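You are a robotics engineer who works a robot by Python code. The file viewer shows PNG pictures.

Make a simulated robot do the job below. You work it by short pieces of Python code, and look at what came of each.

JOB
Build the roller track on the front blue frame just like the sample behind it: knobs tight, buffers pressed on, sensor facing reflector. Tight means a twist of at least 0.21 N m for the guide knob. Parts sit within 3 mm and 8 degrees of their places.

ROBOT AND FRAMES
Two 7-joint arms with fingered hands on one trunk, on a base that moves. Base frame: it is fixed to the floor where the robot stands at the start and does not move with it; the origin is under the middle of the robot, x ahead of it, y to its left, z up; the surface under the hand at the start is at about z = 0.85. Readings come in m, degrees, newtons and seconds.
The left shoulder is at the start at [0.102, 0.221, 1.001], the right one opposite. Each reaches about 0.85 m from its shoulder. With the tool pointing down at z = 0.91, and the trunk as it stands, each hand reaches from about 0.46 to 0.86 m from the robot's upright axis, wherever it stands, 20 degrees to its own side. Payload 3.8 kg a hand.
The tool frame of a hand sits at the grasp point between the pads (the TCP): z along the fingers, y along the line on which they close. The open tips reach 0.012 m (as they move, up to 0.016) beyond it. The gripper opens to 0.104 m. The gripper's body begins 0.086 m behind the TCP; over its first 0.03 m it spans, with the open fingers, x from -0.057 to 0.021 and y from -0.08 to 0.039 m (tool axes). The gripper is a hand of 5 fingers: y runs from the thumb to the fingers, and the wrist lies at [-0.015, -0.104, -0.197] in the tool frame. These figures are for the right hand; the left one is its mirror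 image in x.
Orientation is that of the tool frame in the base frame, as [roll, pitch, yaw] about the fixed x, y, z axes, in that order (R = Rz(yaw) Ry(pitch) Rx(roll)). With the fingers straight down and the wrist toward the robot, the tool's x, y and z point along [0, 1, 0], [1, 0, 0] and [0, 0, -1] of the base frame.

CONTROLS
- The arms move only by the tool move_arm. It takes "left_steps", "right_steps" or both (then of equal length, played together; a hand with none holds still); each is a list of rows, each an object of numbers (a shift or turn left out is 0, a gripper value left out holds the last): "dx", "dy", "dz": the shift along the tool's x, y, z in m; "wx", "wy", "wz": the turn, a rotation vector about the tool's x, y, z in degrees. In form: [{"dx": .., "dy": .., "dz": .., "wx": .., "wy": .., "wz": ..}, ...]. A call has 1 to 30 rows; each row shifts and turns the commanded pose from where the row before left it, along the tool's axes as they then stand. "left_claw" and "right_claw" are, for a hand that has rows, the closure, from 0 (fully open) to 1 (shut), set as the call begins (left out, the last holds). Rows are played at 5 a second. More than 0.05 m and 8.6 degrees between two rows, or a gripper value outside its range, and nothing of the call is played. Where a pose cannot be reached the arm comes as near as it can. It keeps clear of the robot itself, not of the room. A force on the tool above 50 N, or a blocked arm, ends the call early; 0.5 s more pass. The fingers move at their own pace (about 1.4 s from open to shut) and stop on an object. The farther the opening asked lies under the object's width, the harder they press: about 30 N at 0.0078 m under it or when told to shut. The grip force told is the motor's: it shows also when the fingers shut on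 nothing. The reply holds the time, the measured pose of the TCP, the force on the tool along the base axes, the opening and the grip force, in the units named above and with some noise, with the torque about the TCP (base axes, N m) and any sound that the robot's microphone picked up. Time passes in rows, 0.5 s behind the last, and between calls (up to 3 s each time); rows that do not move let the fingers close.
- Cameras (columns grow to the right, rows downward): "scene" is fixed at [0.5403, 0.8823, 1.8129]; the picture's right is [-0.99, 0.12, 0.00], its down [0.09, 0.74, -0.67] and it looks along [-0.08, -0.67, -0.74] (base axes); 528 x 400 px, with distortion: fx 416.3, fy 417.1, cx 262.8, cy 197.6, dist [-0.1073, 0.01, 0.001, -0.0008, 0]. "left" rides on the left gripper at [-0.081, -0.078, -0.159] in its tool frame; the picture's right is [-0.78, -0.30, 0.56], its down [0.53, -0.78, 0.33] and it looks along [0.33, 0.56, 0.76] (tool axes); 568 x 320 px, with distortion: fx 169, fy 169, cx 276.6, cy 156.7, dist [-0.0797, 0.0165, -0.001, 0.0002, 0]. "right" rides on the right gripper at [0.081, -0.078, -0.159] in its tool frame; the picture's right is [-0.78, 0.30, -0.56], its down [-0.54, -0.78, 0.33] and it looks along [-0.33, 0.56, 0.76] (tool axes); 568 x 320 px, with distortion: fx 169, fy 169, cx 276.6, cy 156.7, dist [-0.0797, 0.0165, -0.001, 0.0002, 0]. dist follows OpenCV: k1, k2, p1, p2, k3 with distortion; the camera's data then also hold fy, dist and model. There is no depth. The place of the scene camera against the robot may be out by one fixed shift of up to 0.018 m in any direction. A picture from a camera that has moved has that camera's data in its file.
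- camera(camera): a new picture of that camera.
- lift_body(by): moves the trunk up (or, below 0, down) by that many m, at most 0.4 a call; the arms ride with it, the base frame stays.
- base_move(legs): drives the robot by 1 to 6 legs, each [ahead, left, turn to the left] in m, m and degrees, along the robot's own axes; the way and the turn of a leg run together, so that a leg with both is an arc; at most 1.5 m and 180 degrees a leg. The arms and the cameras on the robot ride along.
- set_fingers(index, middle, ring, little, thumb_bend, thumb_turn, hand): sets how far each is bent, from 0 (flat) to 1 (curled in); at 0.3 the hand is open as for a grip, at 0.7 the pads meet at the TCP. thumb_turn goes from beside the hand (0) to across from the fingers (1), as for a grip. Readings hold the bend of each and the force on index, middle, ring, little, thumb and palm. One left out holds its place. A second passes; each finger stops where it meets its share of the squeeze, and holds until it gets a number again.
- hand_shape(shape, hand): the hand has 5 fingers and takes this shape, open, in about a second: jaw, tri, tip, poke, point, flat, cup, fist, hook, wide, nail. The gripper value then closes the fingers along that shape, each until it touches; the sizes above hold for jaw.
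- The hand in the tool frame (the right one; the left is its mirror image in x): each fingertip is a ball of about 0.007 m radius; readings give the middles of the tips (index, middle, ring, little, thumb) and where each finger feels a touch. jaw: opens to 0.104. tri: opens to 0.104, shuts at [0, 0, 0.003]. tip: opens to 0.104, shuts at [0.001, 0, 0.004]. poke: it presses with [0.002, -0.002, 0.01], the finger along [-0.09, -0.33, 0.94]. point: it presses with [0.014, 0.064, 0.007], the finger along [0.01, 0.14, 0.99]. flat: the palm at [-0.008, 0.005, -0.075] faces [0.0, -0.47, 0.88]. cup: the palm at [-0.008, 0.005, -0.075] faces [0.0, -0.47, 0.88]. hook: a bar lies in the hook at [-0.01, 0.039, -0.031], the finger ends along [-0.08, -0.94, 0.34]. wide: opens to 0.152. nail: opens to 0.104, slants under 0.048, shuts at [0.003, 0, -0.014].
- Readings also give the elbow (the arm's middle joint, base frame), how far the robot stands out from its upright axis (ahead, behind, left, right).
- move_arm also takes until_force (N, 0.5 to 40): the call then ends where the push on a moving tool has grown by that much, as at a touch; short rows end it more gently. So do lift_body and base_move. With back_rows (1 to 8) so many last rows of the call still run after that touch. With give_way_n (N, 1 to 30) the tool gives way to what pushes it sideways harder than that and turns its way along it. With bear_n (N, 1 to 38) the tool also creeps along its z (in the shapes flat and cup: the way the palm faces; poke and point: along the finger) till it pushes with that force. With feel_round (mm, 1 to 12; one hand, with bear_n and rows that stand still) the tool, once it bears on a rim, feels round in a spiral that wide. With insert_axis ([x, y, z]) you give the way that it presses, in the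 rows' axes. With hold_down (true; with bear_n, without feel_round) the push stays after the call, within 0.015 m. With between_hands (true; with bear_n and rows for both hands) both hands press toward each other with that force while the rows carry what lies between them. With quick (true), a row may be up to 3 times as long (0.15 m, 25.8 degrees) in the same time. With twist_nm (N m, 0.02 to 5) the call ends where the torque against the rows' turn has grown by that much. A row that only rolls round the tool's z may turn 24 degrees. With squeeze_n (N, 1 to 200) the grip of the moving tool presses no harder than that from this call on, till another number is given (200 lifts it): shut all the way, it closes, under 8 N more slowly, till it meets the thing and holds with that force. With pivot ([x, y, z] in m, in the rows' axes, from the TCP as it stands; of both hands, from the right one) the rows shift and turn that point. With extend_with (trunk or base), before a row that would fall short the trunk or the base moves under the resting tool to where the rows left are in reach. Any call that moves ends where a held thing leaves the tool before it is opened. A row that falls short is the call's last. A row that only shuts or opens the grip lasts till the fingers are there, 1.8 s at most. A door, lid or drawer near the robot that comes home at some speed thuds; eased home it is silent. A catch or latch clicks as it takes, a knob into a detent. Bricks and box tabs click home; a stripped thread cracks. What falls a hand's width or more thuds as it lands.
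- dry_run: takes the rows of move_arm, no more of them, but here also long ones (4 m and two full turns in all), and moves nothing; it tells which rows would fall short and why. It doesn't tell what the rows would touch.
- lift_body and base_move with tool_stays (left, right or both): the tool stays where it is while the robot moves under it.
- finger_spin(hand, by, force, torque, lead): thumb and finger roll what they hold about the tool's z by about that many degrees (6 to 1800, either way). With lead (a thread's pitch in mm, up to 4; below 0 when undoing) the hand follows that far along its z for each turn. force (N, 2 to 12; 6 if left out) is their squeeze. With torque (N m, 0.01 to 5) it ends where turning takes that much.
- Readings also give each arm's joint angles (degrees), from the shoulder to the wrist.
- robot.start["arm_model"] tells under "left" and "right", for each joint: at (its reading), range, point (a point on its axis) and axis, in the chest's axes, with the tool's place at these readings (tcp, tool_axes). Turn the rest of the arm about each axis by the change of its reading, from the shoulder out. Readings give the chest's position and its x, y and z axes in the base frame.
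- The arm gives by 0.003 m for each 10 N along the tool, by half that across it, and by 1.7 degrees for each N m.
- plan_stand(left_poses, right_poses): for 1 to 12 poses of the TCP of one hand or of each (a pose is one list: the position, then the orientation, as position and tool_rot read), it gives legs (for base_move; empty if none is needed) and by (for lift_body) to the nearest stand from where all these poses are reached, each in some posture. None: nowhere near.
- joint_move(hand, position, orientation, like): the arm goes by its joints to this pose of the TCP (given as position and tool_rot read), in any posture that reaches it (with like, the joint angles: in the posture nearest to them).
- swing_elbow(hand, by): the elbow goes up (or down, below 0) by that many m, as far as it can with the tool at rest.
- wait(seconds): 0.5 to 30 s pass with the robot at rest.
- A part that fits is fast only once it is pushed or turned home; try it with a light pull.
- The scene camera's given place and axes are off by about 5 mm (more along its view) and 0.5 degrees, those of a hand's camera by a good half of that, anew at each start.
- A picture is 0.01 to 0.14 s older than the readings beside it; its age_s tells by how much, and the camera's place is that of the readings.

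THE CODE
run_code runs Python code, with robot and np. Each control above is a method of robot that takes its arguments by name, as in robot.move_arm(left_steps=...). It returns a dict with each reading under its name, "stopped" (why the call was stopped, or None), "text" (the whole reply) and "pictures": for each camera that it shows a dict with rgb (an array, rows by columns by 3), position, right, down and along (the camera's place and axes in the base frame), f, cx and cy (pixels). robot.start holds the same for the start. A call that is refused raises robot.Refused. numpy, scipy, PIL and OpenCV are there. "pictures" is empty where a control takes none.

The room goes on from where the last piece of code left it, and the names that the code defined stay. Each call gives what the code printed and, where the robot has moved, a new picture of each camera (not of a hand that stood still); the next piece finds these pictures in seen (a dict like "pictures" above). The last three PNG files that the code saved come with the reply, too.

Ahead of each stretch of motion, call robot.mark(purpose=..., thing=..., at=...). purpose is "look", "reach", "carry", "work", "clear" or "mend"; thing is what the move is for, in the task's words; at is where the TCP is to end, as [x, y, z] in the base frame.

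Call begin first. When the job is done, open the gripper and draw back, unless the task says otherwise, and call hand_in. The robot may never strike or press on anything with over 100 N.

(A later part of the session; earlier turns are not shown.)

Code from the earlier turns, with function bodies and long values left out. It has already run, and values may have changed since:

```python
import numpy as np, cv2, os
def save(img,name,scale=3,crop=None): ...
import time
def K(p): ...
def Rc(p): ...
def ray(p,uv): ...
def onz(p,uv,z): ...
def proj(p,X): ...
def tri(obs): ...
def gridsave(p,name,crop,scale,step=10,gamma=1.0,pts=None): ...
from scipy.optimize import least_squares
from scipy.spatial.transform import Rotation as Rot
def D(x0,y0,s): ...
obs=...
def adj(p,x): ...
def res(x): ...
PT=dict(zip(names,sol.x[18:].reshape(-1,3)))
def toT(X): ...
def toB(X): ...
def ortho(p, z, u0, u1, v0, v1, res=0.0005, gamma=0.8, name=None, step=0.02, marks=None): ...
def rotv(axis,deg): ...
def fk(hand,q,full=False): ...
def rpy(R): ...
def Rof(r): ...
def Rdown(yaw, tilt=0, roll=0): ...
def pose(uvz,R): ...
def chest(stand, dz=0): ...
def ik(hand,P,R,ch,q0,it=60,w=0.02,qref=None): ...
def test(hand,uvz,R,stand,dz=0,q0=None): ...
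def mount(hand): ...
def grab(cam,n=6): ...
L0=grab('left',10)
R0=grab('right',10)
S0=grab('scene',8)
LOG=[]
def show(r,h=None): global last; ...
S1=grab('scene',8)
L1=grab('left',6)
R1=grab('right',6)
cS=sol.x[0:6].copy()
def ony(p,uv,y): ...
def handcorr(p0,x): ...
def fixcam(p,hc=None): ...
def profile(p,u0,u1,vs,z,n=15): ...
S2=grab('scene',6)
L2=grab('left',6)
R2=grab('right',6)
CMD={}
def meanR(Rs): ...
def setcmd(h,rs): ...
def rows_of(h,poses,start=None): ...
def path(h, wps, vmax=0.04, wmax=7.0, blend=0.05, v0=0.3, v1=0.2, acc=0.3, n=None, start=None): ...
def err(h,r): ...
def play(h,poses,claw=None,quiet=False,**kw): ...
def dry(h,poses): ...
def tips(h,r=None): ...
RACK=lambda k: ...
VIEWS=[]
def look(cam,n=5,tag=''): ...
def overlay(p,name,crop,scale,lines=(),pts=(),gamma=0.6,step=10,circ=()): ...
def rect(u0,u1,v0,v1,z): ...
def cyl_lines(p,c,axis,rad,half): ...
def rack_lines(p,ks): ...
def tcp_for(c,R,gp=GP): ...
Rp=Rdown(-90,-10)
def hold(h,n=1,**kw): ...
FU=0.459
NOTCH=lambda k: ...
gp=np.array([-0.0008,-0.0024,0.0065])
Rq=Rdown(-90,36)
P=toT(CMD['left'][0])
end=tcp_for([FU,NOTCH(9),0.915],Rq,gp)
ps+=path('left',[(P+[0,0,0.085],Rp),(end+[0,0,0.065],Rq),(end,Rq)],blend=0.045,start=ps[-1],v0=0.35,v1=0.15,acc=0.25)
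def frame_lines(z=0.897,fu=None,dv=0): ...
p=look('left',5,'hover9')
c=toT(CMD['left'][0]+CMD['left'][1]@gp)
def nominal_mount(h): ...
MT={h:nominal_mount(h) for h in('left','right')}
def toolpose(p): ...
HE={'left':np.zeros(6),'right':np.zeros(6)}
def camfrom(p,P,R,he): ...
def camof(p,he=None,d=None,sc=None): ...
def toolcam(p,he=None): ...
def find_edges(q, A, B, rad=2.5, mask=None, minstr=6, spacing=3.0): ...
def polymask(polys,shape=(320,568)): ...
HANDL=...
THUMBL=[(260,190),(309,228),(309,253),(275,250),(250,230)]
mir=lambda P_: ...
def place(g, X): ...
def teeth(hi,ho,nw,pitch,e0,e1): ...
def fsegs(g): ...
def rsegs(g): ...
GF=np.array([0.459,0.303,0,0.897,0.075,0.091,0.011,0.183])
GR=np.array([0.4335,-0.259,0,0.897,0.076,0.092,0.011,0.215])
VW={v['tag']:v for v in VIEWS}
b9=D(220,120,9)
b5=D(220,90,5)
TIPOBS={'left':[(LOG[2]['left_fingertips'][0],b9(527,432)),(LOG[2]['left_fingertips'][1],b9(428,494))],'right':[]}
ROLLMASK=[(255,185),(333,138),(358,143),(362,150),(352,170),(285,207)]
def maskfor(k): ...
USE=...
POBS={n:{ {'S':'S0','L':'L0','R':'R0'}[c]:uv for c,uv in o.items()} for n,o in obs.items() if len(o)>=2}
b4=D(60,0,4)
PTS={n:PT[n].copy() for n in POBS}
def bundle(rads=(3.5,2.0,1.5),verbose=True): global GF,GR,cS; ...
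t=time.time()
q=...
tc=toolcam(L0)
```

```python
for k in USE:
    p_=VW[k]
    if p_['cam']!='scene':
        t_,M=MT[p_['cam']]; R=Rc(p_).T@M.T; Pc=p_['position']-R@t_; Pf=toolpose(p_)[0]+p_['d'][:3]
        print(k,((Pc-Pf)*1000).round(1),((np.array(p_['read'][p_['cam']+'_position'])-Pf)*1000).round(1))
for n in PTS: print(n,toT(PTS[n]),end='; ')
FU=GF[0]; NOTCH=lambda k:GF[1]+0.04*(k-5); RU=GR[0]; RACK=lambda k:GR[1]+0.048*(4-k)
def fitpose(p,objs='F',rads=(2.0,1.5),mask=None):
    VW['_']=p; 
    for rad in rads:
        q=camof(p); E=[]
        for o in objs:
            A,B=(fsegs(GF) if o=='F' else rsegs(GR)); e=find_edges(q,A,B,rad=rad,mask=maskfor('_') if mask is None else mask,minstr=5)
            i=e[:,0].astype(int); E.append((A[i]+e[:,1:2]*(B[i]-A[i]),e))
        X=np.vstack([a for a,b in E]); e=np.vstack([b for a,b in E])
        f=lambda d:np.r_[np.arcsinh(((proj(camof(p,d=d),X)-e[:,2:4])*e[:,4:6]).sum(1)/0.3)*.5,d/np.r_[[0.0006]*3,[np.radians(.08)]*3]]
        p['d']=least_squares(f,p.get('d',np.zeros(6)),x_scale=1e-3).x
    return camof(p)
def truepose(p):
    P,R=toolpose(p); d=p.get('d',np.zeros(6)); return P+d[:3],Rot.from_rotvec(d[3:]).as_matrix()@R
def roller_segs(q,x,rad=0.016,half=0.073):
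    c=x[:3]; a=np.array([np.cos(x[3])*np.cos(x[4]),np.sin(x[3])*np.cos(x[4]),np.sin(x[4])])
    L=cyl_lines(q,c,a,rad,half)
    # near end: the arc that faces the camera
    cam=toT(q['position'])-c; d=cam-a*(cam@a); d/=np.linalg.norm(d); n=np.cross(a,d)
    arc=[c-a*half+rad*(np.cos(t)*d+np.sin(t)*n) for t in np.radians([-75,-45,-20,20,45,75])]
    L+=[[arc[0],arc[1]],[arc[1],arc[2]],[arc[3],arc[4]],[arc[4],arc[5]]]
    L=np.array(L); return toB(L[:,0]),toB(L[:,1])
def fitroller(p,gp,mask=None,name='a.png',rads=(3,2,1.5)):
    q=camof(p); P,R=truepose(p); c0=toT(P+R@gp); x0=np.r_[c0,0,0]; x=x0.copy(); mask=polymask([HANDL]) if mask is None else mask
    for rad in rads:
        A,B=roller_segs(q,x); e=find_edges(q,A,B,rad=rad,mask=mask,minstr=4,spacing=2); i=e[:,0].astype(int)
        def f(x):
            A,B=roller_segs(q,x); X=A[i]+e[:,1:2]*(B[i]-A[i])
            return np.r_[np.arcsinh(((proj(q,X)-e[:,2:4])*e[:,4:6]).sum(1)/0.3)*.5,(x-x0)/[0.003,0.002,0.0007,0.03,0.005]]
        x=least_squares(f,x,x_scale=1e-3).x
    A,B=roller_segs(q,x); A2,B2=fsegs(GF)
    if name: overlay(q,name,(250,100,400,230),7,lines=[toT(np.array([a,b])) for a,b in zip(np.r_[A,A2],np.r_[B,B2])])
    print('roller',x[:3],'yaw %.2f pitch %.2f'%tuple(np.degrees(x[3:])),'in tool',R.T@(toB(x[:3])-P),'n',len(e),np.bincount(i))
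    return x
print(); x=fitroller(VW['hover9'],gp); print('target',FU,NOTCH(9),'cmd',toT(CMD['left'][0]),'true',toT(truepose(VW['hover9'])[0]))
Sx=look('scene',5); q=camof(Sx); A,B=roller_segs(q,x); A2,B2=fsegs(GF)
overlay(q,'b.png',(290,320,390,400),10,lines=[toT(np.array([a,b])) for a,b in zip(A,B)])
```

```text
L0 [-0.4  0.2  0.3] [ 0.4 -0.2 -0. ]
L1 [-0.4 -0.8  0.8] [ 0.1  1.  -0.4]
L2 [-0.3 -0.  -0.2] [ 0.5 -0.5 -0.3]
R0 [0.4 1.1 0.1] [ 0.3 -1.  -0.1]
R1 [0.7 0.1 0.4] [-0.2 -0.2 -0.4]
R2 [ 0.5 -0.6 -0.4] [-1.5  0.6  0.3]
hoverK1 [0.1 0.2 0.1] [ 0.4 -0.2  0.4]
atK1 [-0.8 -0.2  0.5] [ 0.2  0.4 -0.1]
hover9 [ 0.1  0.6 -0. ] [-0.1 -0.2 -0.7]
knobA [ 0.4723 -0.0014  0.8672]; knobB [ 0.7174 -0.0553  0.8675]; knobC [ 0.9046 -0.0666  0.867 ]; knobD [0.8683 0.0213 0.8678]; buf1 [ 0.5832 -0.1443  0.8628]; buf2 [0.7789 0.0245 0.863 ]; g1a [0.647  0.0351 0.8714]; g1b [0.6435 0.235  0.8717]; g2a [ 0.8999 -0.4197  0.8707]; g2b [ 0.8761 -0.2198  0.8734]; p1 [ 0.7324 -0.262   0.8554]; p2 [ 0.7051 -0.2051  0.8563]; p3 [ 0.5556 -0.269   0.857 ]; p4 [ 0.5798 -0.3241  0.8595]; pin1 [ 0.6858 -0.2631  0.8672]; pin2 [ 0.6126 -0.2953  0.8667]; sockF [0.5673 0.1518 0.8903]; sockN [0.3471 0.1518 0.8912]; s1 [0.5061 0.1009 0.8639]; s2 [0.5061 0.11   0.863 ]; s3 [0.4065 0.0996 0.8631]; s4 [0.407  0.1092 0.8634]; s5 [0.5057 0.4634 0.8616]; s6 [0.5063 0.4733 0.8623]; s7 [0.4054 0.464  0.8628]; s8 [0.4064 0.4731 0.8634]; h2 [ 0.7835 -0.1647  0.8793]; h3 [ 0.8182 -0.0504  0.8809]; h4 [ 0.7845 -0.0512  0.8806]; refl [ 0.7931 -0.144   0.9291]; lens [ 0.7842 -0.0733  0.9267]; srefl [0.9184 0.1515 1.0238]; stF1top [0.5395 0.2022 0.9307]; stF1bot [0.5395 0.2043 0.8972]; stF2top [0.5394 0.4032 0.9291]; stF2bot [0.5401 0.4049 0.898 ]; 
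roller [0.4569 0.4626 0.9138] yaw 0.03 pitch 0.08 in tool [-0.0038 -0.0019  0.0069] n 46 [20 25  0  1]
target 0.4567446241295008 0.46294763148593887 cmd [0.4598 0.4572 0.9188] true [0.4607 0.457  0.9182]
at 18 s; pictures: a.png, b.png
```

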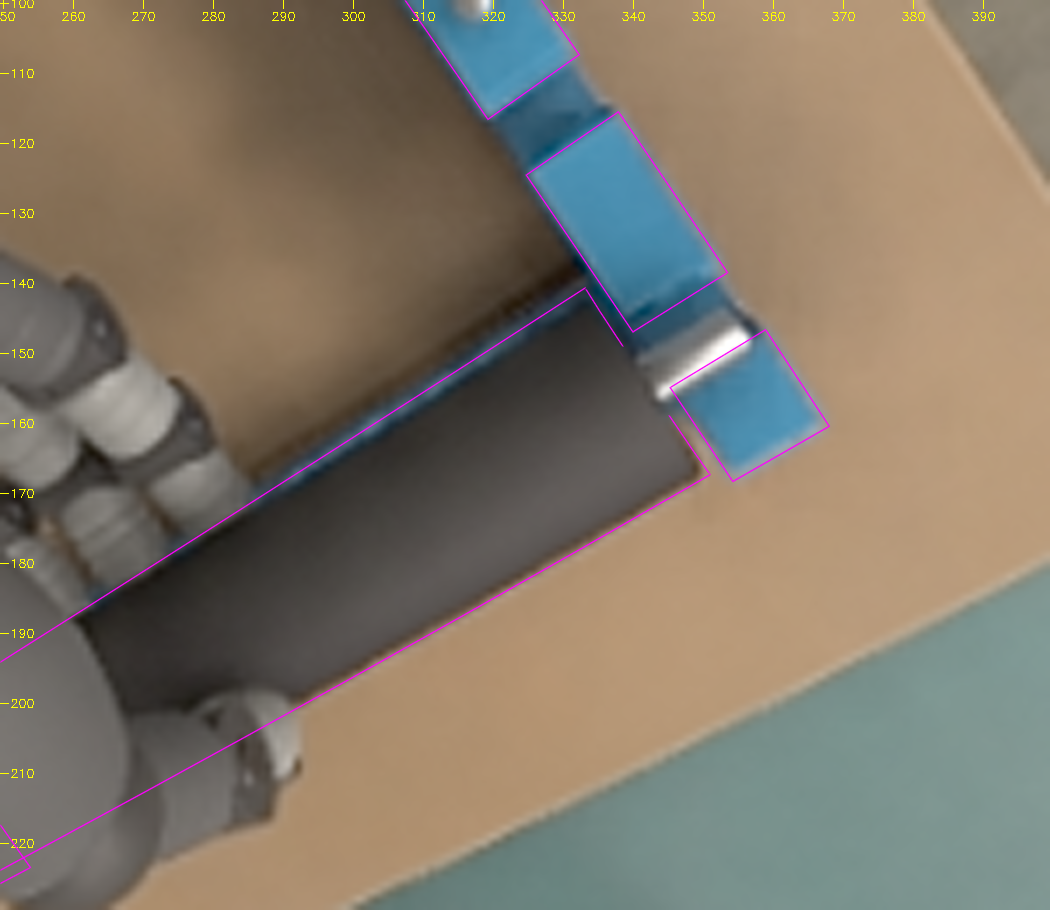

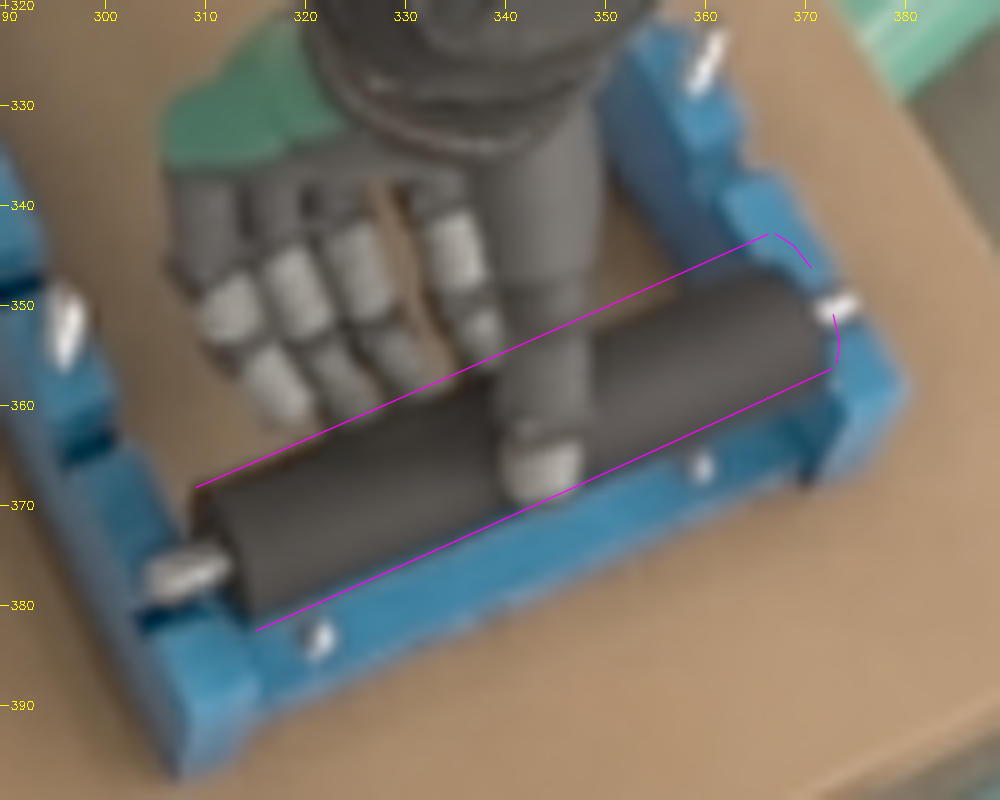

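```python
P=toT(CMD['left'][0]); d=np.array([-0.0005,0.0003,0])
r=play('left',path('left',[(P+d+[0,0,-0.008],None),(P+d+[0,0,-0.026],None)],vmax=0.005,blend=0.003,v0=0.8,v1=0.5),until_force=3)
p=look('left',4,'seat9'); p['mask']=polymask([HANDL,ROLLMASK]); fitpose(p); gp=np.array([-0.0033,-0.0019,0.0069]); x=fitroller(p,gp); print('true',toT(truepose(p)[0]))
```

```text
t 19.4 stopped: stopped in row 6 (left hand): the force on the tool changed by as much as was asked; the commanded pose now lies on the row's line, as far along as the tool got
left uvz [0.4602 0.4559 0.8993] F [ 0.6 -2.  -2.8] T [-0.04 -0.01 -0.03] w 0.0228 gf 14.9 ff [9.6, 3.4, 3.0, 0.0, 12.4, 0.0] q [72.0, 112.8, -76.6, 111.4, 96.5, -76.5, -75.8] elb [0.154 0.475 1.196]
 rows 7 err mm [ 0.9 -1.6  6.5] deg [-0.1  0.1 -0.2]
left_touch: [[-0.0067, 0.0144, 0.0049], [0.0113, 0.014, 0.0041], [0.0273, 0.0126, 0.0021], -, [0.0013, -0.0162, 0.0035]] |left joints allow a turn about the tool's z of: [60.0, -160.0] |stopped in row 6 (left hand): the force on the tool changed by as much as was asked; the commanded pose now lies on the row's line, as far along as the tool got
roller [0.4547 0.4613 0.896 ] yaw 0.15 pitch 0.11 in tool [-0.0048 -0.0011  0.0074] n 48 [20 26  0  1  1]
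true [0.4595 0.4561 0.9013]
at 19 s; pictures: scene, left, a.png
```

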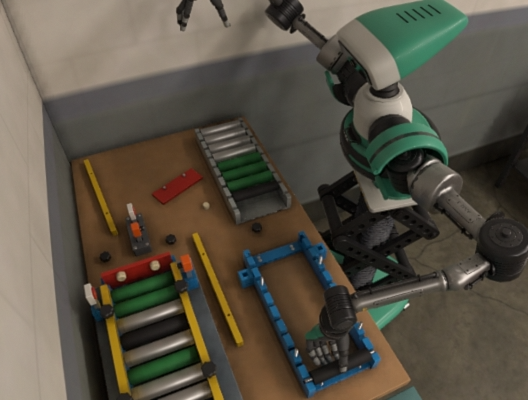

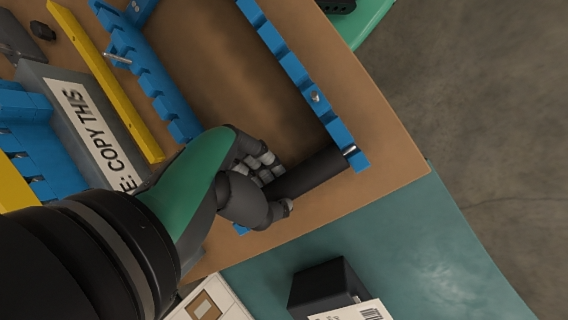

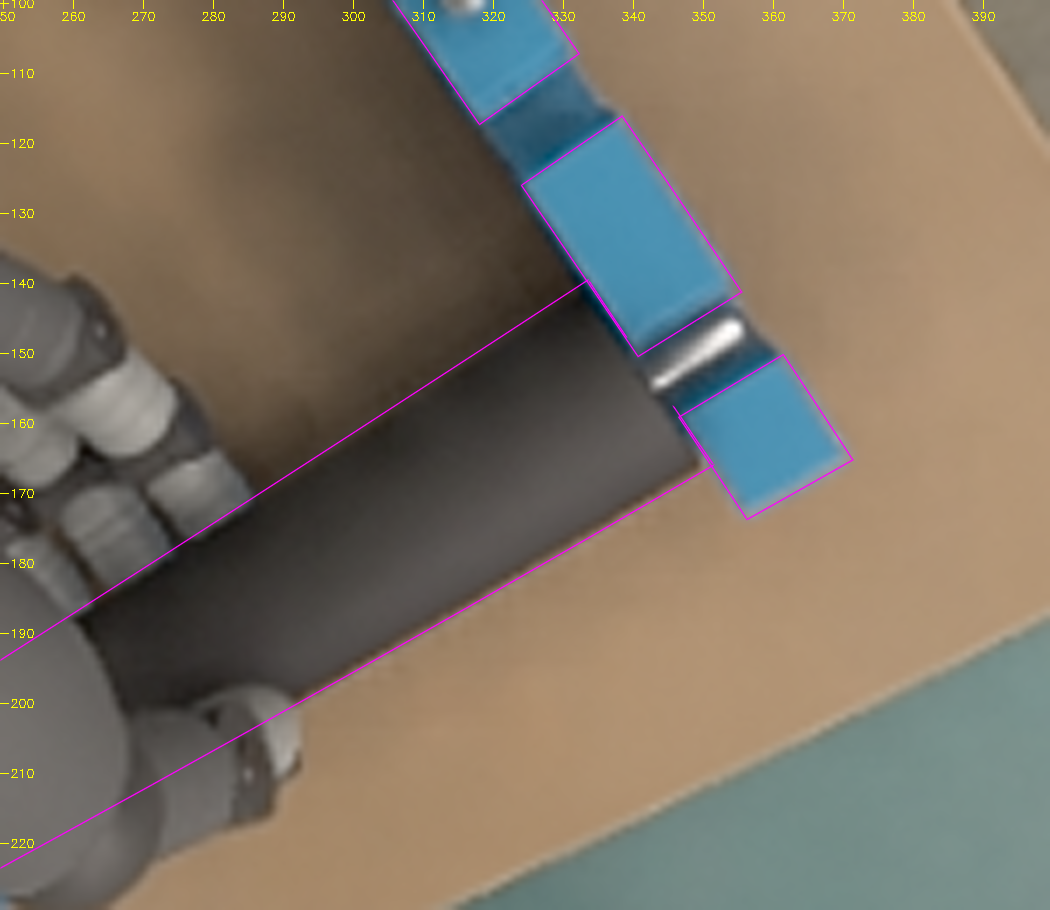

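```python
r=robot.wait(seconds=1.0); show(r,'left'); print(r.get('left_mean force'),r.get('left_touch'))
Sx=look('scene',5); q=camof(Sx); A,B=roller_segs(q,x); A2,B2=fsegs(GF)
overlay(q,'b.png',(290,320,390,400),12)
overlay(camof(p),'a.png',(320,120,380,180),16,gamma=0.5)
```

```text
t 20.4 stopped: None
left uvz [0.4601 0.4559 0.8995] F [-0.6 -3.7 -2.9] T [-0.08  0.03 -0.04] w 0.0228 gf 15.0 ff [9.9, 3.6, 3.1, 0.0, 12.0, 0.1] q [72.0, 112.8, -76.6, 111.4, 96.6, -76.5, -75.9] elb [0.154 0.475 1.196]
[1.29, -2.77, -3.0] [[-0.0072, 0.0144, 0.0049], [0.0106, 0.0142, 0.0058], [0.0275, 0.0134, 0.0016], None, [0.0019, -0.0162, 0.0038]]
at 20 s; pictures: scene, b.png, a.png
```

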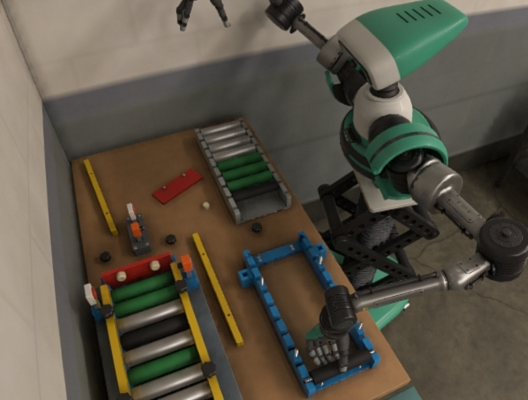

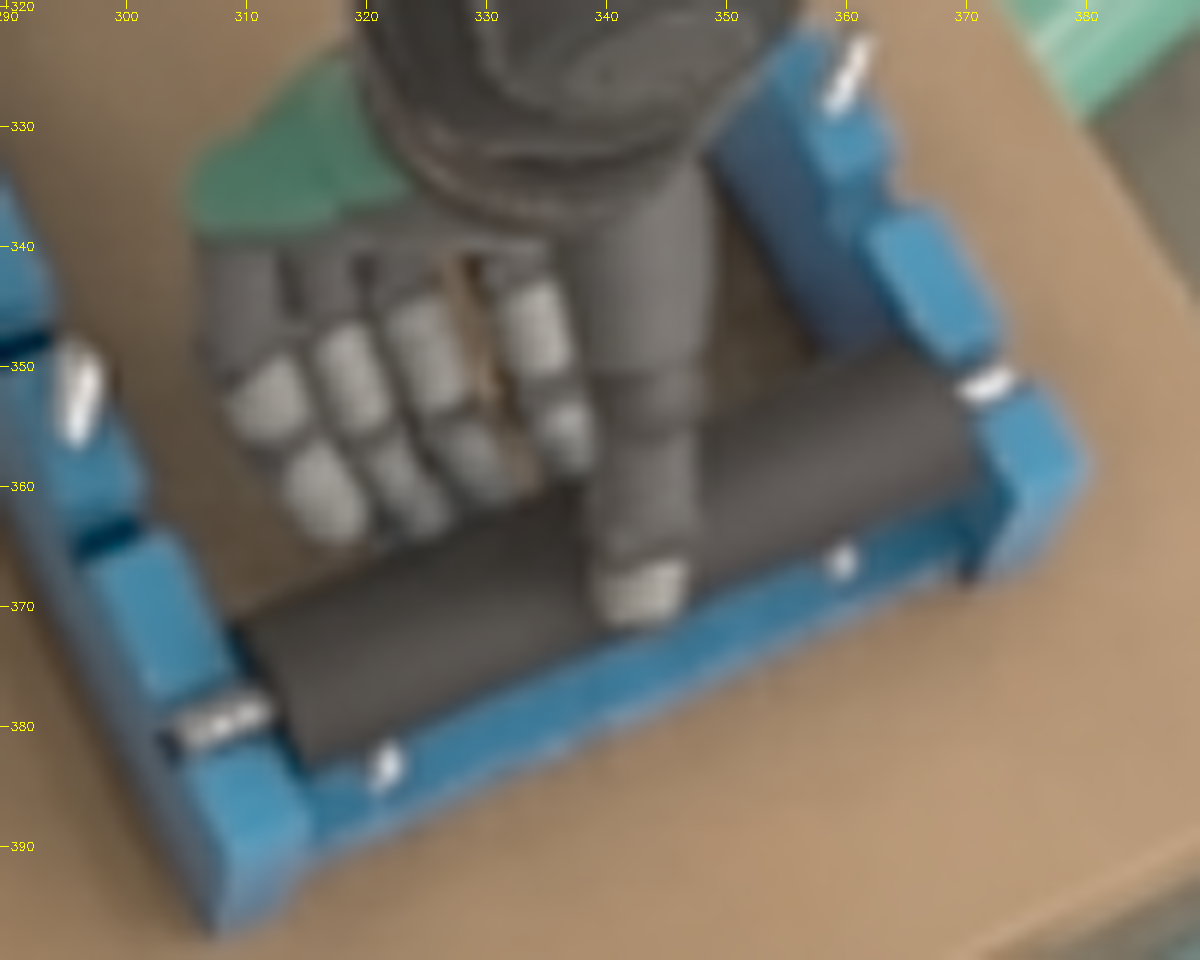

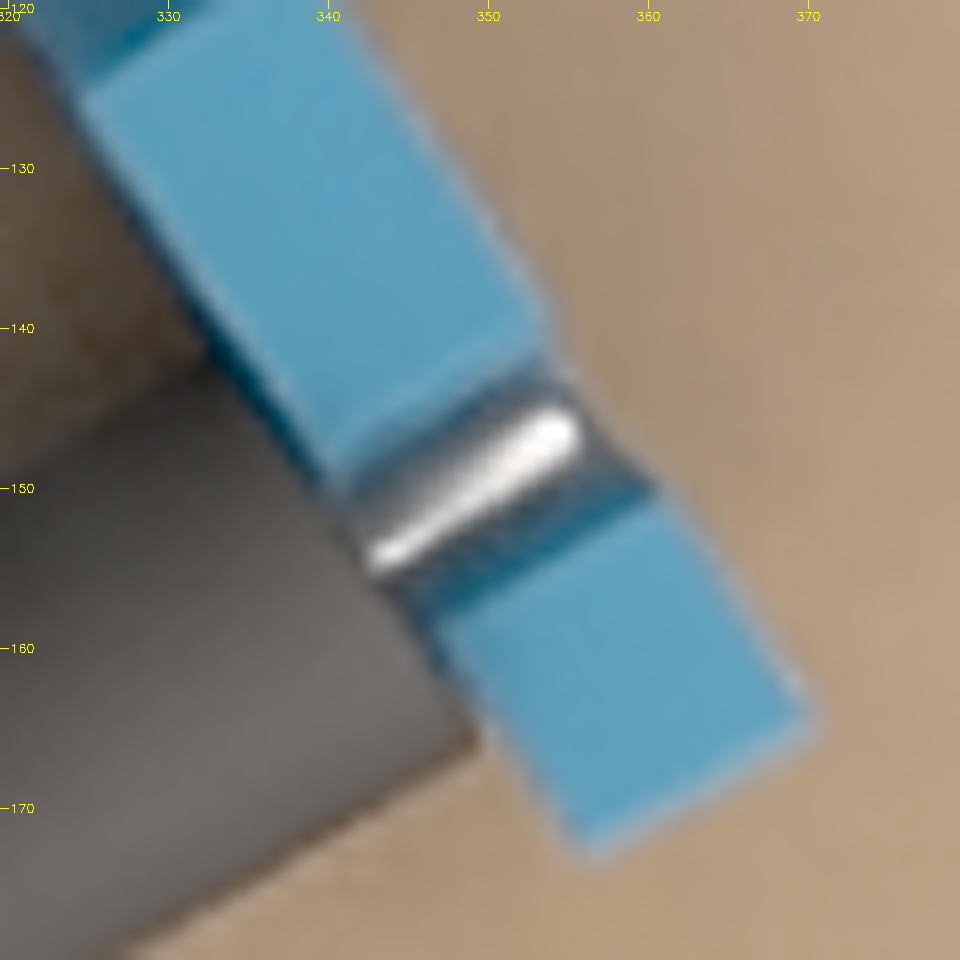

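```python
CMD['left']=(np.mean([LOG[-1]['left_position'],LOG[-2]['left_position']],0),Rq)
P=toT(CMD['left'][0])
r=play('left',path('left',[(P+[0,-0.0005,-0.005],Rq)],vmax=0.002,v0=1,v1=1),until_force=7)
p=look('left',4,'seat9b'); p['mask']=polymask([HANDL,ROLLMASK]); fitpose(p); x=fitroller(p,gp); print('true',toT(truepose(p)[0]))
```

```text
t 21.3 stopped: None
left uvz [0.4578 0.4554 0.8976] F [-0.  -1.2  0. ] T [ 0.01  0.07 -0.04] w 0.0229 gf 15.1 ff [8.2, 3.4, 2.8, 0.0, 13.8, 0.0] q [71.7, 112.6, -77.0, 111.5, 96.2, -75.9, -75.6] elb [0.161 0.478 1.193]
 rows 3 err mm [-2.4  0.   3.2] deg [ 0.   0.2 -0.1]
left_touch: [[-0.0063, 0.0143, 0.0053], [0.0105, 0.0126, 0.0049], [0.0287, 0.013, 0.0028], -, [0.0004, -0.0164, 0.0041]] |left joints allow a turn about the tool's z of: [60.0, -160.0]
roller [0.4546 0.4614 0.8928] yaw -0.25 pitch 0.11 in tool [-0.0045 -0.0014  0.0076] n 47 [19 26  0  1  1]
true [0.4591 0.4559 0.8981]
at 21 s; pictures: scene, left, a.png
```

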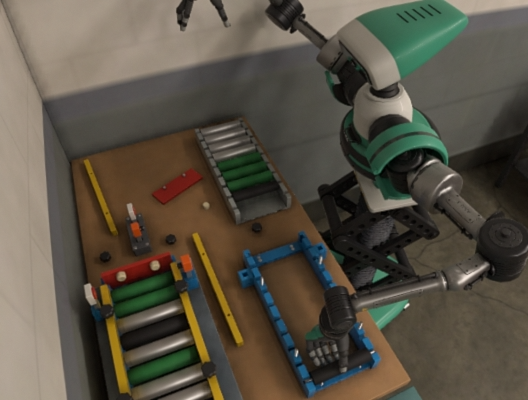

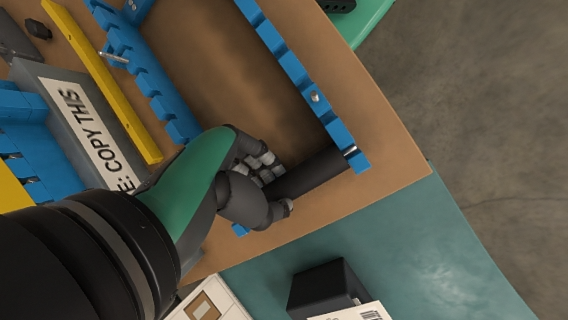

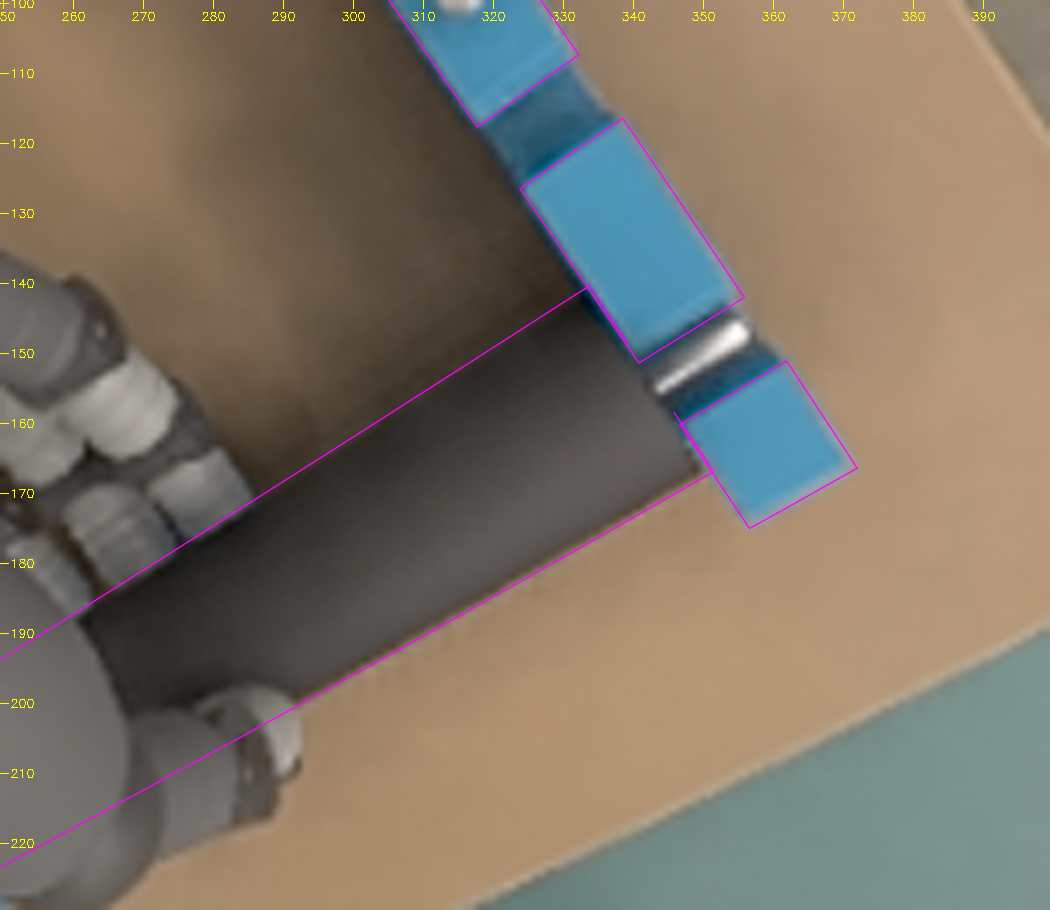

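```python
def sync(h,objs=None,tag='',mask=None,n=4):
    p=look(h,n,tag)
    if mask is not None: p['mask']=mask
    if objs: fitpose(p,objs)
    P,R=truepose(p); P0,R0=CMD[h]
    print(' sync mm',(toT(P-P0)*1000).round(1),'deg',toT(np.degrees(Rot.from_matrix(R@R0.T).as_rotvec())).round(2))
    CMD[h]=(P,R); return p
CMD['left']=truepose(p)
OPEN=0.71
def leave_and_reach(k,tilt,zc,dv=0.0):
    P,R=CMD['left']; P=toT(P); back=-toT(R[:,2])
    Rp=Rdown(-90,tilt); tgt=tcp_for([RU,RACK(k)+dv,0.892],Rp,np.array([0,-0.0015,zc]))
    ps=[CMD['left']]*2+path('left',[(P+back*0.03,R),(P+back*0.03+[0,-0.03,0.065],R),(tgt+[0,0.0,0.085],Rp),(tgt+[0,0,0.03],Rp)],vmax=0.047,blend=[0.015,0.04,0.04],v0=0.2,v1=0.2,acc=0.3)
    return ps,tgt,Rp
ps,tgt,Rp=leave_and_reach(8,-4,0.006,-0.001); print(len(ps),dry('left',ps))
ps2=path('left',[(tgt,Rp)],start=ps[-1]); print(test('left',tgt,Rp,(0.048,-0.013,-15.3)))
```

```text
27 every row is in reach
left fingertips at the last pose, as now bent (base frame): [[0.533, -0.342, 0.924], [0.549, -0.338, 0.924], [0.566, -0.331, 0.928], [0.58, -0.324, 0.94], [0.529, -0.302, 0.923]]
left [ 0.431 -0.453  0.898] e=0.002 0.4 q=[ 89. -23. -90.  42.  90. -46. -13.] elbow=[ 0.36 -0.01  1.11]
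at 21 s; pictures: scene
```

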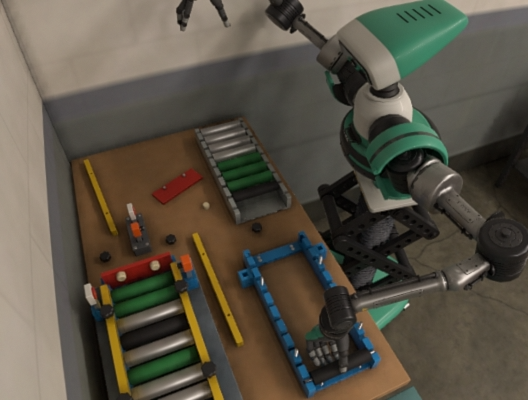

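```python
ps,tgt,Rp=leave_and_reach(8,-6,0.007,-0.001)
print(dry('left',ps+[(toB(tgt),Rp)])[:200])
robot.mark(purpose='clear',thing='black roller',at=list(ps[6][0]))
def play2(h,ps,ncut,mark2,claw=None,**kw):
    r=play(h,ps[:ncut],claw=claw,quiet=True); robot.mark(**mark2); return play(h,ps[ncut:],**kw)
def clear_then_reach(thing_old,k,thing,tilt,zc,dv=0.0):
    P,R=CMD['left']; P=toT(P); back=-toT(R[:,2])
    Rp=Rdown(-90,tilt); tgt=tcp_for([RU,RACK(k)+dv,0.892],Rp,np.array([0,-0.0015,zc]))
    a=[CMD['left']]*2+path('left',[(P+back*0.035,R)],vmax=0.02,v0=0.35,v1=1,acc=0.4)
    robot.mark(purpose='clear',thing=thing_old,at=list(a[-1][0]))
    r=play('left',a,claw=OPEN)
    robot.mark(purpose='reach',thing=thing,at=list(toB(tgt)))
    b=path('left',[(P+back*0.035+[0,-0.05,0.06],R),(tgt+[0,0.0,0.085],Rp),(tgt+[0,0,0.03],Rp)],vmax=0.047,blend=[0.05,0.045],v0=0.3,v1=0.2,acc=0.3)
    r=play('left',b)
    return tgt,Rp
tgt,Rp=clear_then_reach('black roller',8,'steel roller',-6,0.007,-0.001)
p=sync('left','R','hoverS4'); q=camof(p); A,B=rsegs(GR)
overlay(q,'a.png',(220,100,400,290),6,lines=[toT(np.array([a,b])) for a,b in zip(A,B)]+sum([cyl_lines(q,[RU,RACK(k),0.892],[1,0,0],0.015,0.073) for k in(7,8)],[]))
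print(last['left_fingertips'])
```

```text
every row is in reach
left fingertips at the last pose, as now bent (base frame): [[0.533, -0.342, 0.895], [0.55, -0.338, 0.895], [0.566, -0.331, 0.899], [0.58, -0.324, 0.911], [0.53, -0.302, 0.892]]
t 23.2 stopped: None
left uvz [0.4574 0.4359 0.9244] F [ 0.1  0.6 -0.4] T [ 0.01 -0.    0.01] w 0.0309 gf 0.0 ff [0.0, 0.0, 0.0, 0.0, 0.1, 0.1] q [72.6, 113.1, -72.7, 114.7, 97.2, -80.2, -72.3] elb [0.158 0.477 1.198]
 rows 5 err mm [-1.7  0.7 -2. ] deg [-0.02 -0.29 -0.07]
left joints allow a turn about the tool's z of: [50.0, -90.0]
t 28.3 stopped: None
left uvz [ 0.4304 -0.4522  0.9275] F [0.1 0.2 0.2] T [-0.02  0.05 -0.04] w 0.0305 gf 0.0 ff [0.0, 0.0, 0.0, 0.1, 0.1, 0.0] q [90.5, -19.9, -86.1, 47.6, 87.1, -47.6, -9.7] elb [ 0.374 -0.007  1.118]
 rows 23 err mm [-0.6  0.1 -1.6] deg [0.2 0.  0.1]
left joints allow a turn about the tool's z of: [10.0, -40.0]
 sync mm [ 1.1  0.7 -1.2] deg [ 0.21 -0.08  0.17]
code17:18: RuntimeWarning: invalid value encountered in cast
  cv2.polylines(im,[np.round(f(proj(p,toB(X)))*16).astype(np.int32)],False,(255,0,255),1,cv2.LINE_AA,4)
[[-0.0067, 0.0223, 0.0042], [0.0112, 0.0218, 0.0032], [0.0288, 0.0227, 0.0011], [0.0435, 0.0243, -0.0116], [-0.0001, -0.0237, 0.0035]]
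at 28 s; pictures: scene, left, a.png
```

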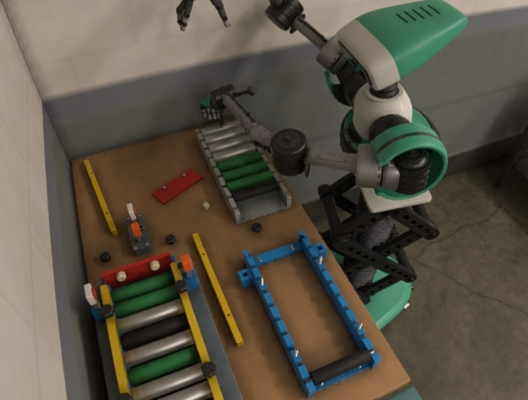

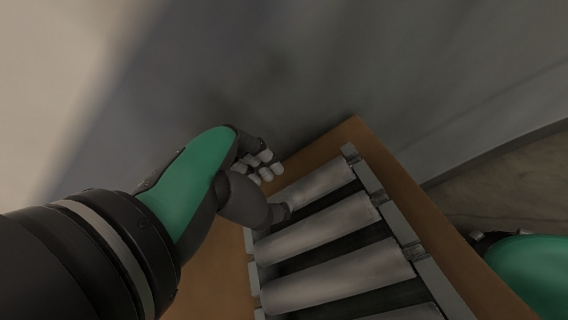

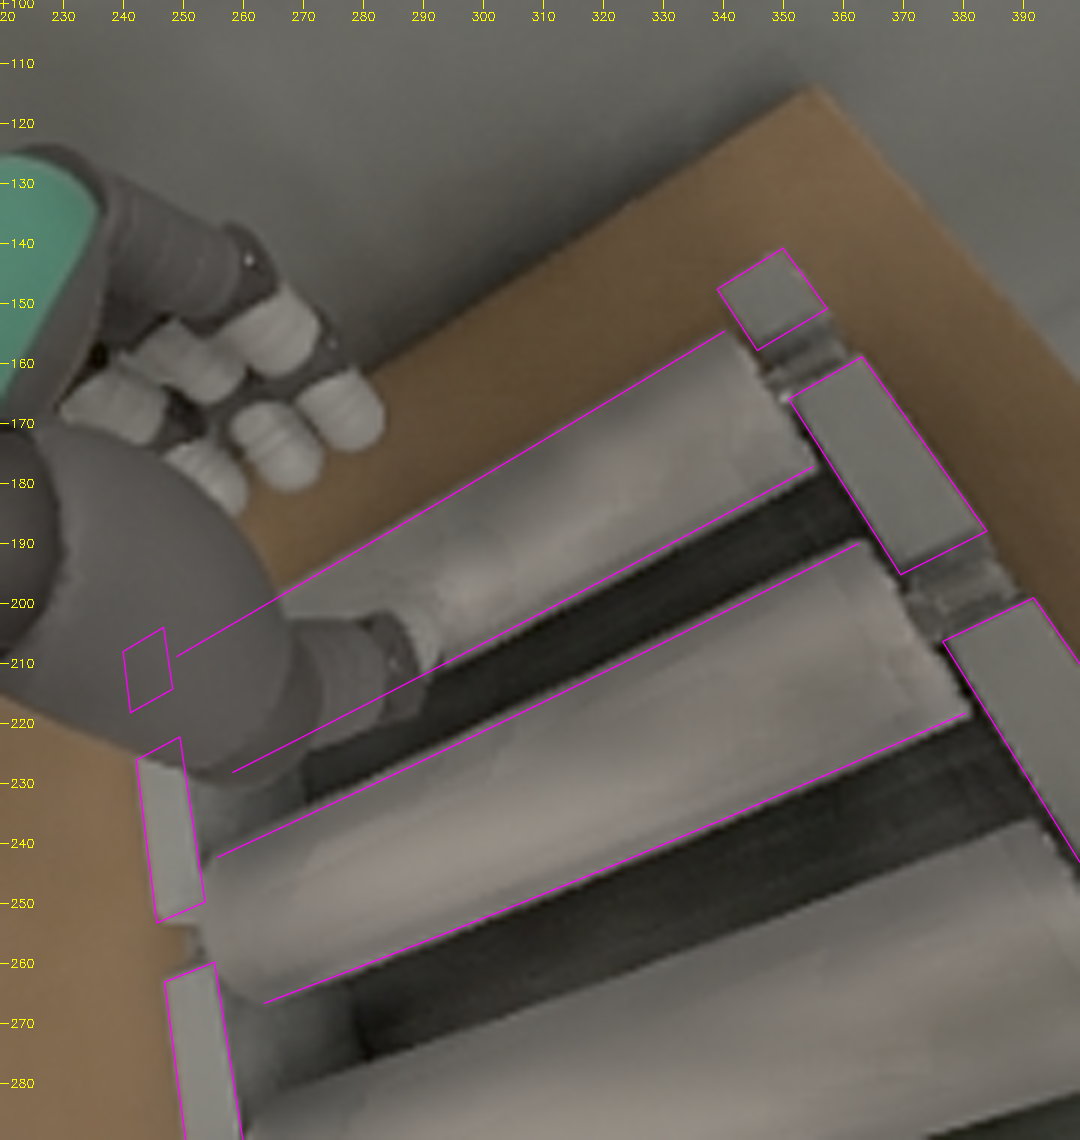

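```python
def descend_grip(tgt,Rp,sq=15):
    r=play('left',path('left',[(tgt+[0,0,0.018],Rp),(tgt,Rp)],vmax=0.008,blend=0.006,v0=0.8,v1=0.5),until_force=5)
    print('short by mm',(toT(r['left_position'])-tgt).round(4)*1000)
    if toT(r['left_position'])[2]-tgt[2]>0.005: return r
    CMD['left']=(CMD['left'][0],Rp)
    r=hold('left',1,claw=1.0,squeeze_n=sq); return r
r=descend_grip(tgt,Rp)
```

```text
t 29.9 stopped: None
left uvz [ 0.4299 -0.4502  0.8973] F [-0.7  0.4  0.2] T [ 0.05 -0.    0.01] w 0.0312 gf 0.1 ff [0.0, 0.0, 0.1, 0.0, 1.2, 0.0] q [87.1, -20.4, -87.2, 46.4, 85.6, -45.2, -11.2] elb [ 0.371 -0.008  1.101]
 rows 5 err mm [-1.1  2.1 -1.8] deg [-0.  -0.2 -0.1]
left_touch: [-, -, -, -, [0.0003, -0.0167, 0.0046]] |left joints allow a turn about the tool's z of: [10.0, -40.0]
short by mm [-1.1  2.1 -1.8]
t 31.0 stopped: None
left uvz [ 0.43   -0.4501  0.8975] F [0.6 0.7 0.8] T [-0.03  0.02 -0.09] w 0.0247 gf 15.1 ff [6.3, 3.8, 3.0, 0.1, 14.2, 0.1] q [87.0, -20.3, -87.1, 46.4, 85.7, -45.2, -11.4] elb [ 0.372 -0.006  1.102]
 rows 1 err mm [-1.   2.2 -1.6] deg [-0.2 -0.2 -0.3]
left_mean force: [-0.31, 0.21, 0.52] |left_touch: [[-0.0056, 0.014, 0.0044], [0.0104, 0.0151, 0.0051], [0.0269, 0.0133, 0.0016], -, [0.0006, -0.0171, 0.0034]] |right_mean force: [0.27, -0.3, 0.14] |left joints allow a turn about the tool's z of: [10.0, -40.0]
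at 31 s; pictures: scene, left
```

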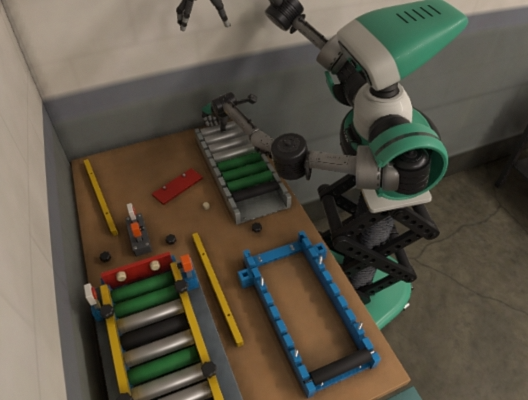

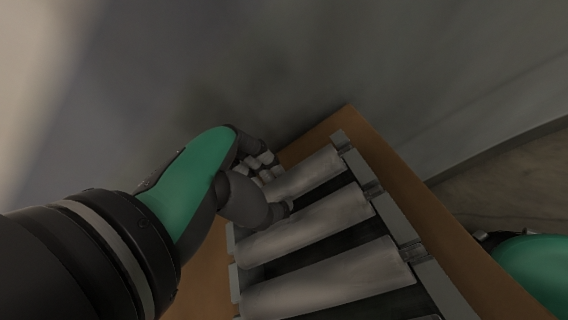

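```python
OPEN=0.68
def roller_segs(q,x,rad=0.0155,half=0.0725):
    c=x[:3]; a=np.array([np.cos(x[3])*np.cos(x[4]),np.sin(x[3])*np.cos(x[4]),np.sin(x[4])])
    L=cyl_lines(q,c,a,rad,half); L=np.array(L); return toB(L[:,0]),toB(L[:,1])
def carry_roller(k,pos,thing,tilt=36):
    p=sync('left','R','grip%d'%k,mask=polymask([HANDL,ROLLMASK])); P,R=CMD['left']
    gp=R.T@(toB([RU,RACK(k),0.8915])-P); print(' gp',gp)
    Rq=Rdown(-90,tilt); P=toT(P); Rp=R
    end=tcp_for([FU,NOTCH(pos)-0.0005,0.917],Rq,gp)
    robot.mark(purpose='carry',thing=thing,at=list(toB(tcp_for([FU,NOTCH(pos),0.892],Rq,gp))))
    ps=path('left',[(P+[0,0,0.012],Rp)],vmax=0.008,v0=0.5,v1=1.0)
    mid=np.array([0.445,(P[1]+end[1])/2,0.985])
    ps+=path('left',[(P+[0,0.0,0.085],Rp),(end+[0,0,0.065],Rq),(end,Rq)],vmax=0.047,blend=0.045,start=ps[-1],v0=0.35,v1=0.15,acc=0.25)
    t=dry('left',ps); print(len(ps),t.split('\n')[0]); assert t.startswith('every')
    r=play('left',ps)
    p=sync('left','F','hover%d'%pos,mask=polymask([HANDL,ROLLMASK]))
    x=fitroller(p,gp); print('target',FU,NOTCH(pos))
    return x,gp,Rq
x,gp,Rq=carry_roller(8,8,'steel roller')
```

```text
sync mm [-0.6  1.6 -0.6] deg [-0.16 -0.17 -0.29]
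 gp [ 0.0006 -0.001   0.007 ]
27 every row is in reach
t 33.1 stopped: stopped in row 8 (left hand): the held thing left the tool; the commanded pose is now the measured one
left uvz [ 0.4289 -0.4189  0.9819] F [ 0.3  0.6 -0.1] T [ 0.   -0.03  0.01] w 0.0053 gf 0.1 ff [0.0, 0.0, 0.1, 0.0, 0.0, 0.0] q [99.1, -10.9, -87.1, 62.1, 90.6, -51.0, -2.1] elb [0.408 0.032 1.158]
 rows 27 err mm [ -27.3 -836.5   59.8] deg [-40.6   -0.51  -0.08]
left joints allow a turn about the tool's z of: [30.0, -60.0] |stopped in row 8 (left hand): the held thing left the tool; the commanded pose is now the measured one
 sync mm [ 0.8 -0.5  0.7] deg [-0.08 -0.01 -0.06]
roller [ 0.4304 -0.42    0.9756] yaw 0.84 pitch -0.01 in tool [ 0.0007 -0.      0.007 ] n 15 [ 0 15]
target 0.4567446241295008 0.42294763148593884
at 33 s; pictures: scene, right, left, a.png
```

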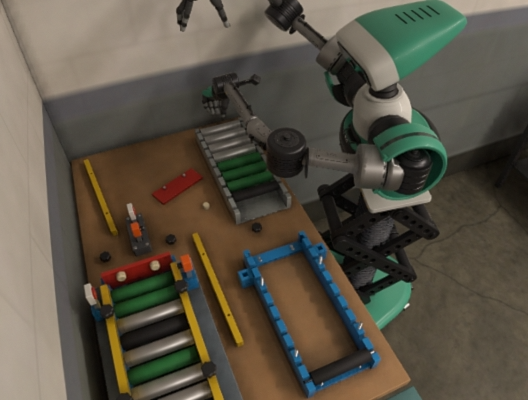

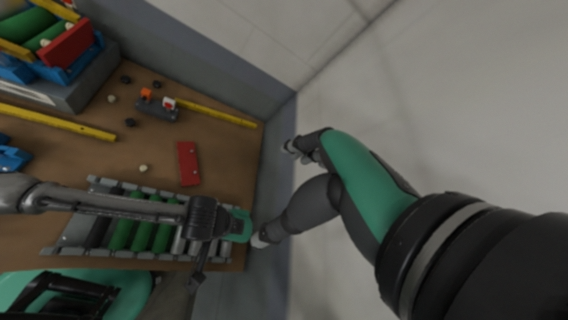

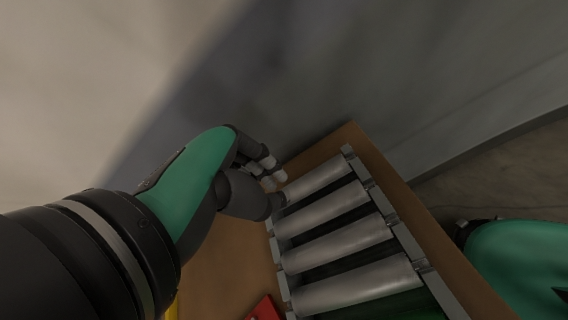

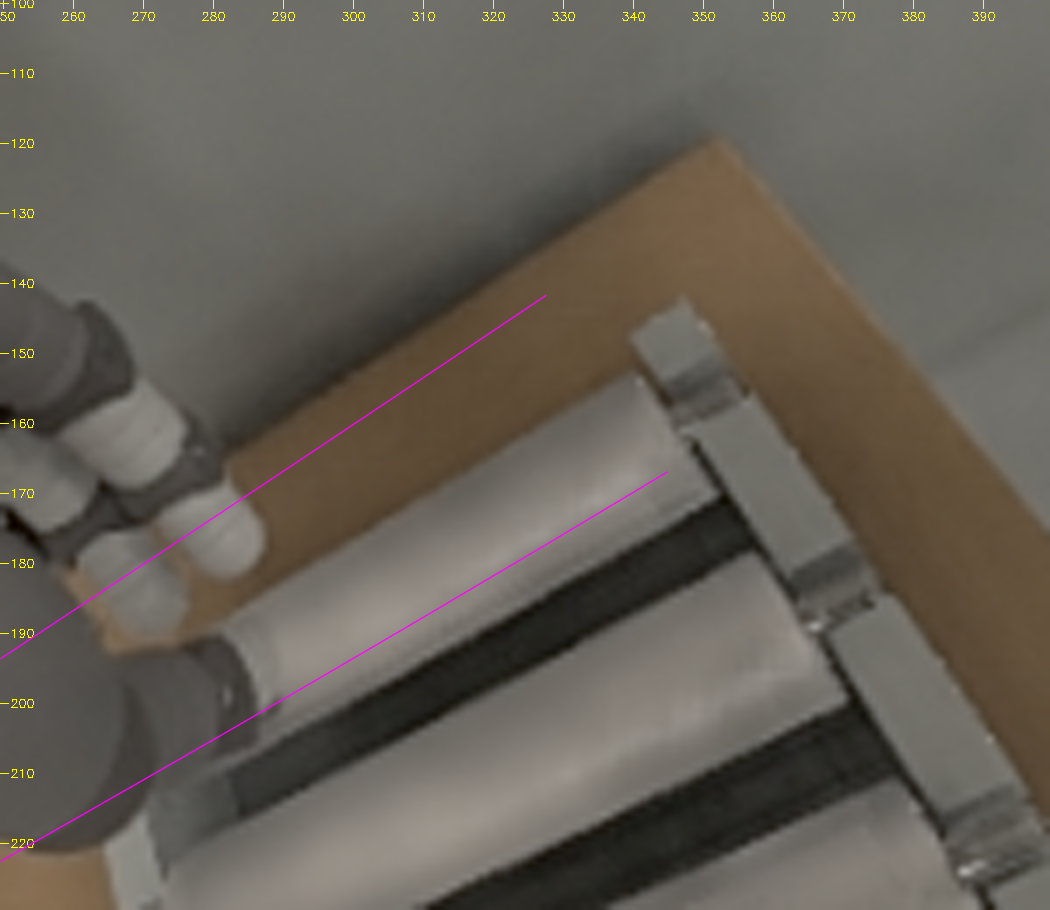

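```python
Rp=Rdown(-90,-3); tgt=tcp_for([RU,RACK(8),0.8915],Rp,np.array([0,-0.001,0.0025]))
ps=path('left',[(tgt+[0,0,0.06],Rp),(tgt+[0,0,0.03],Rp)],vmax=0.02,blend=0.02,n=6)
print(dry('left',ps+[(toB(tgt),Rp)]).split('\n')[0])
robot.mark(purpose='mend',thing='steel roller',at=list(toB(tgt)))
r=play('left',ps,claw=OPEN)
p=sync('left','R','hoverS4b'); q=camof(p); A,B=rsegs(GR)
overlay(q,'a.png',(220,100,400,290),6,lines=[toT(np.array([a,b])) for a,b in zip(A[:40],B[:40])]+sum([cyl_lines(q,[RU,RACK(k),0.8915],[1,0,0],0.0155,0.073) for k in(7,8)],[]))
```

```text
every row is in reach
t 34.8 stopped: None
left uvz [ 0.4332 -0.4492  0.9224] F [-0.5 -0.7 -0.1] T [-0.01 -0.01 -0.02] w 0.0324 gf 0.1 ff [0.1, 0.0, 0.0, 0.1, 0.0, 0.0] q [92.2, -21.8, -87.9, 44.5, 90.3, -49.3, -11.0] elb [ 0.37  -0.013  1.126]
 rows 7 err mm [ 2.2  2.2 -1.6] deg [-0.3 -0.   0.1]
left joints allow a turn about the tool's z of: [0.0, -40.0]
 sync mm [ 1.7  2.  -0.3] deg [-0.28 -0.08  0.1 ]
at 35 s; pictures: scene, right, left, a.png
```

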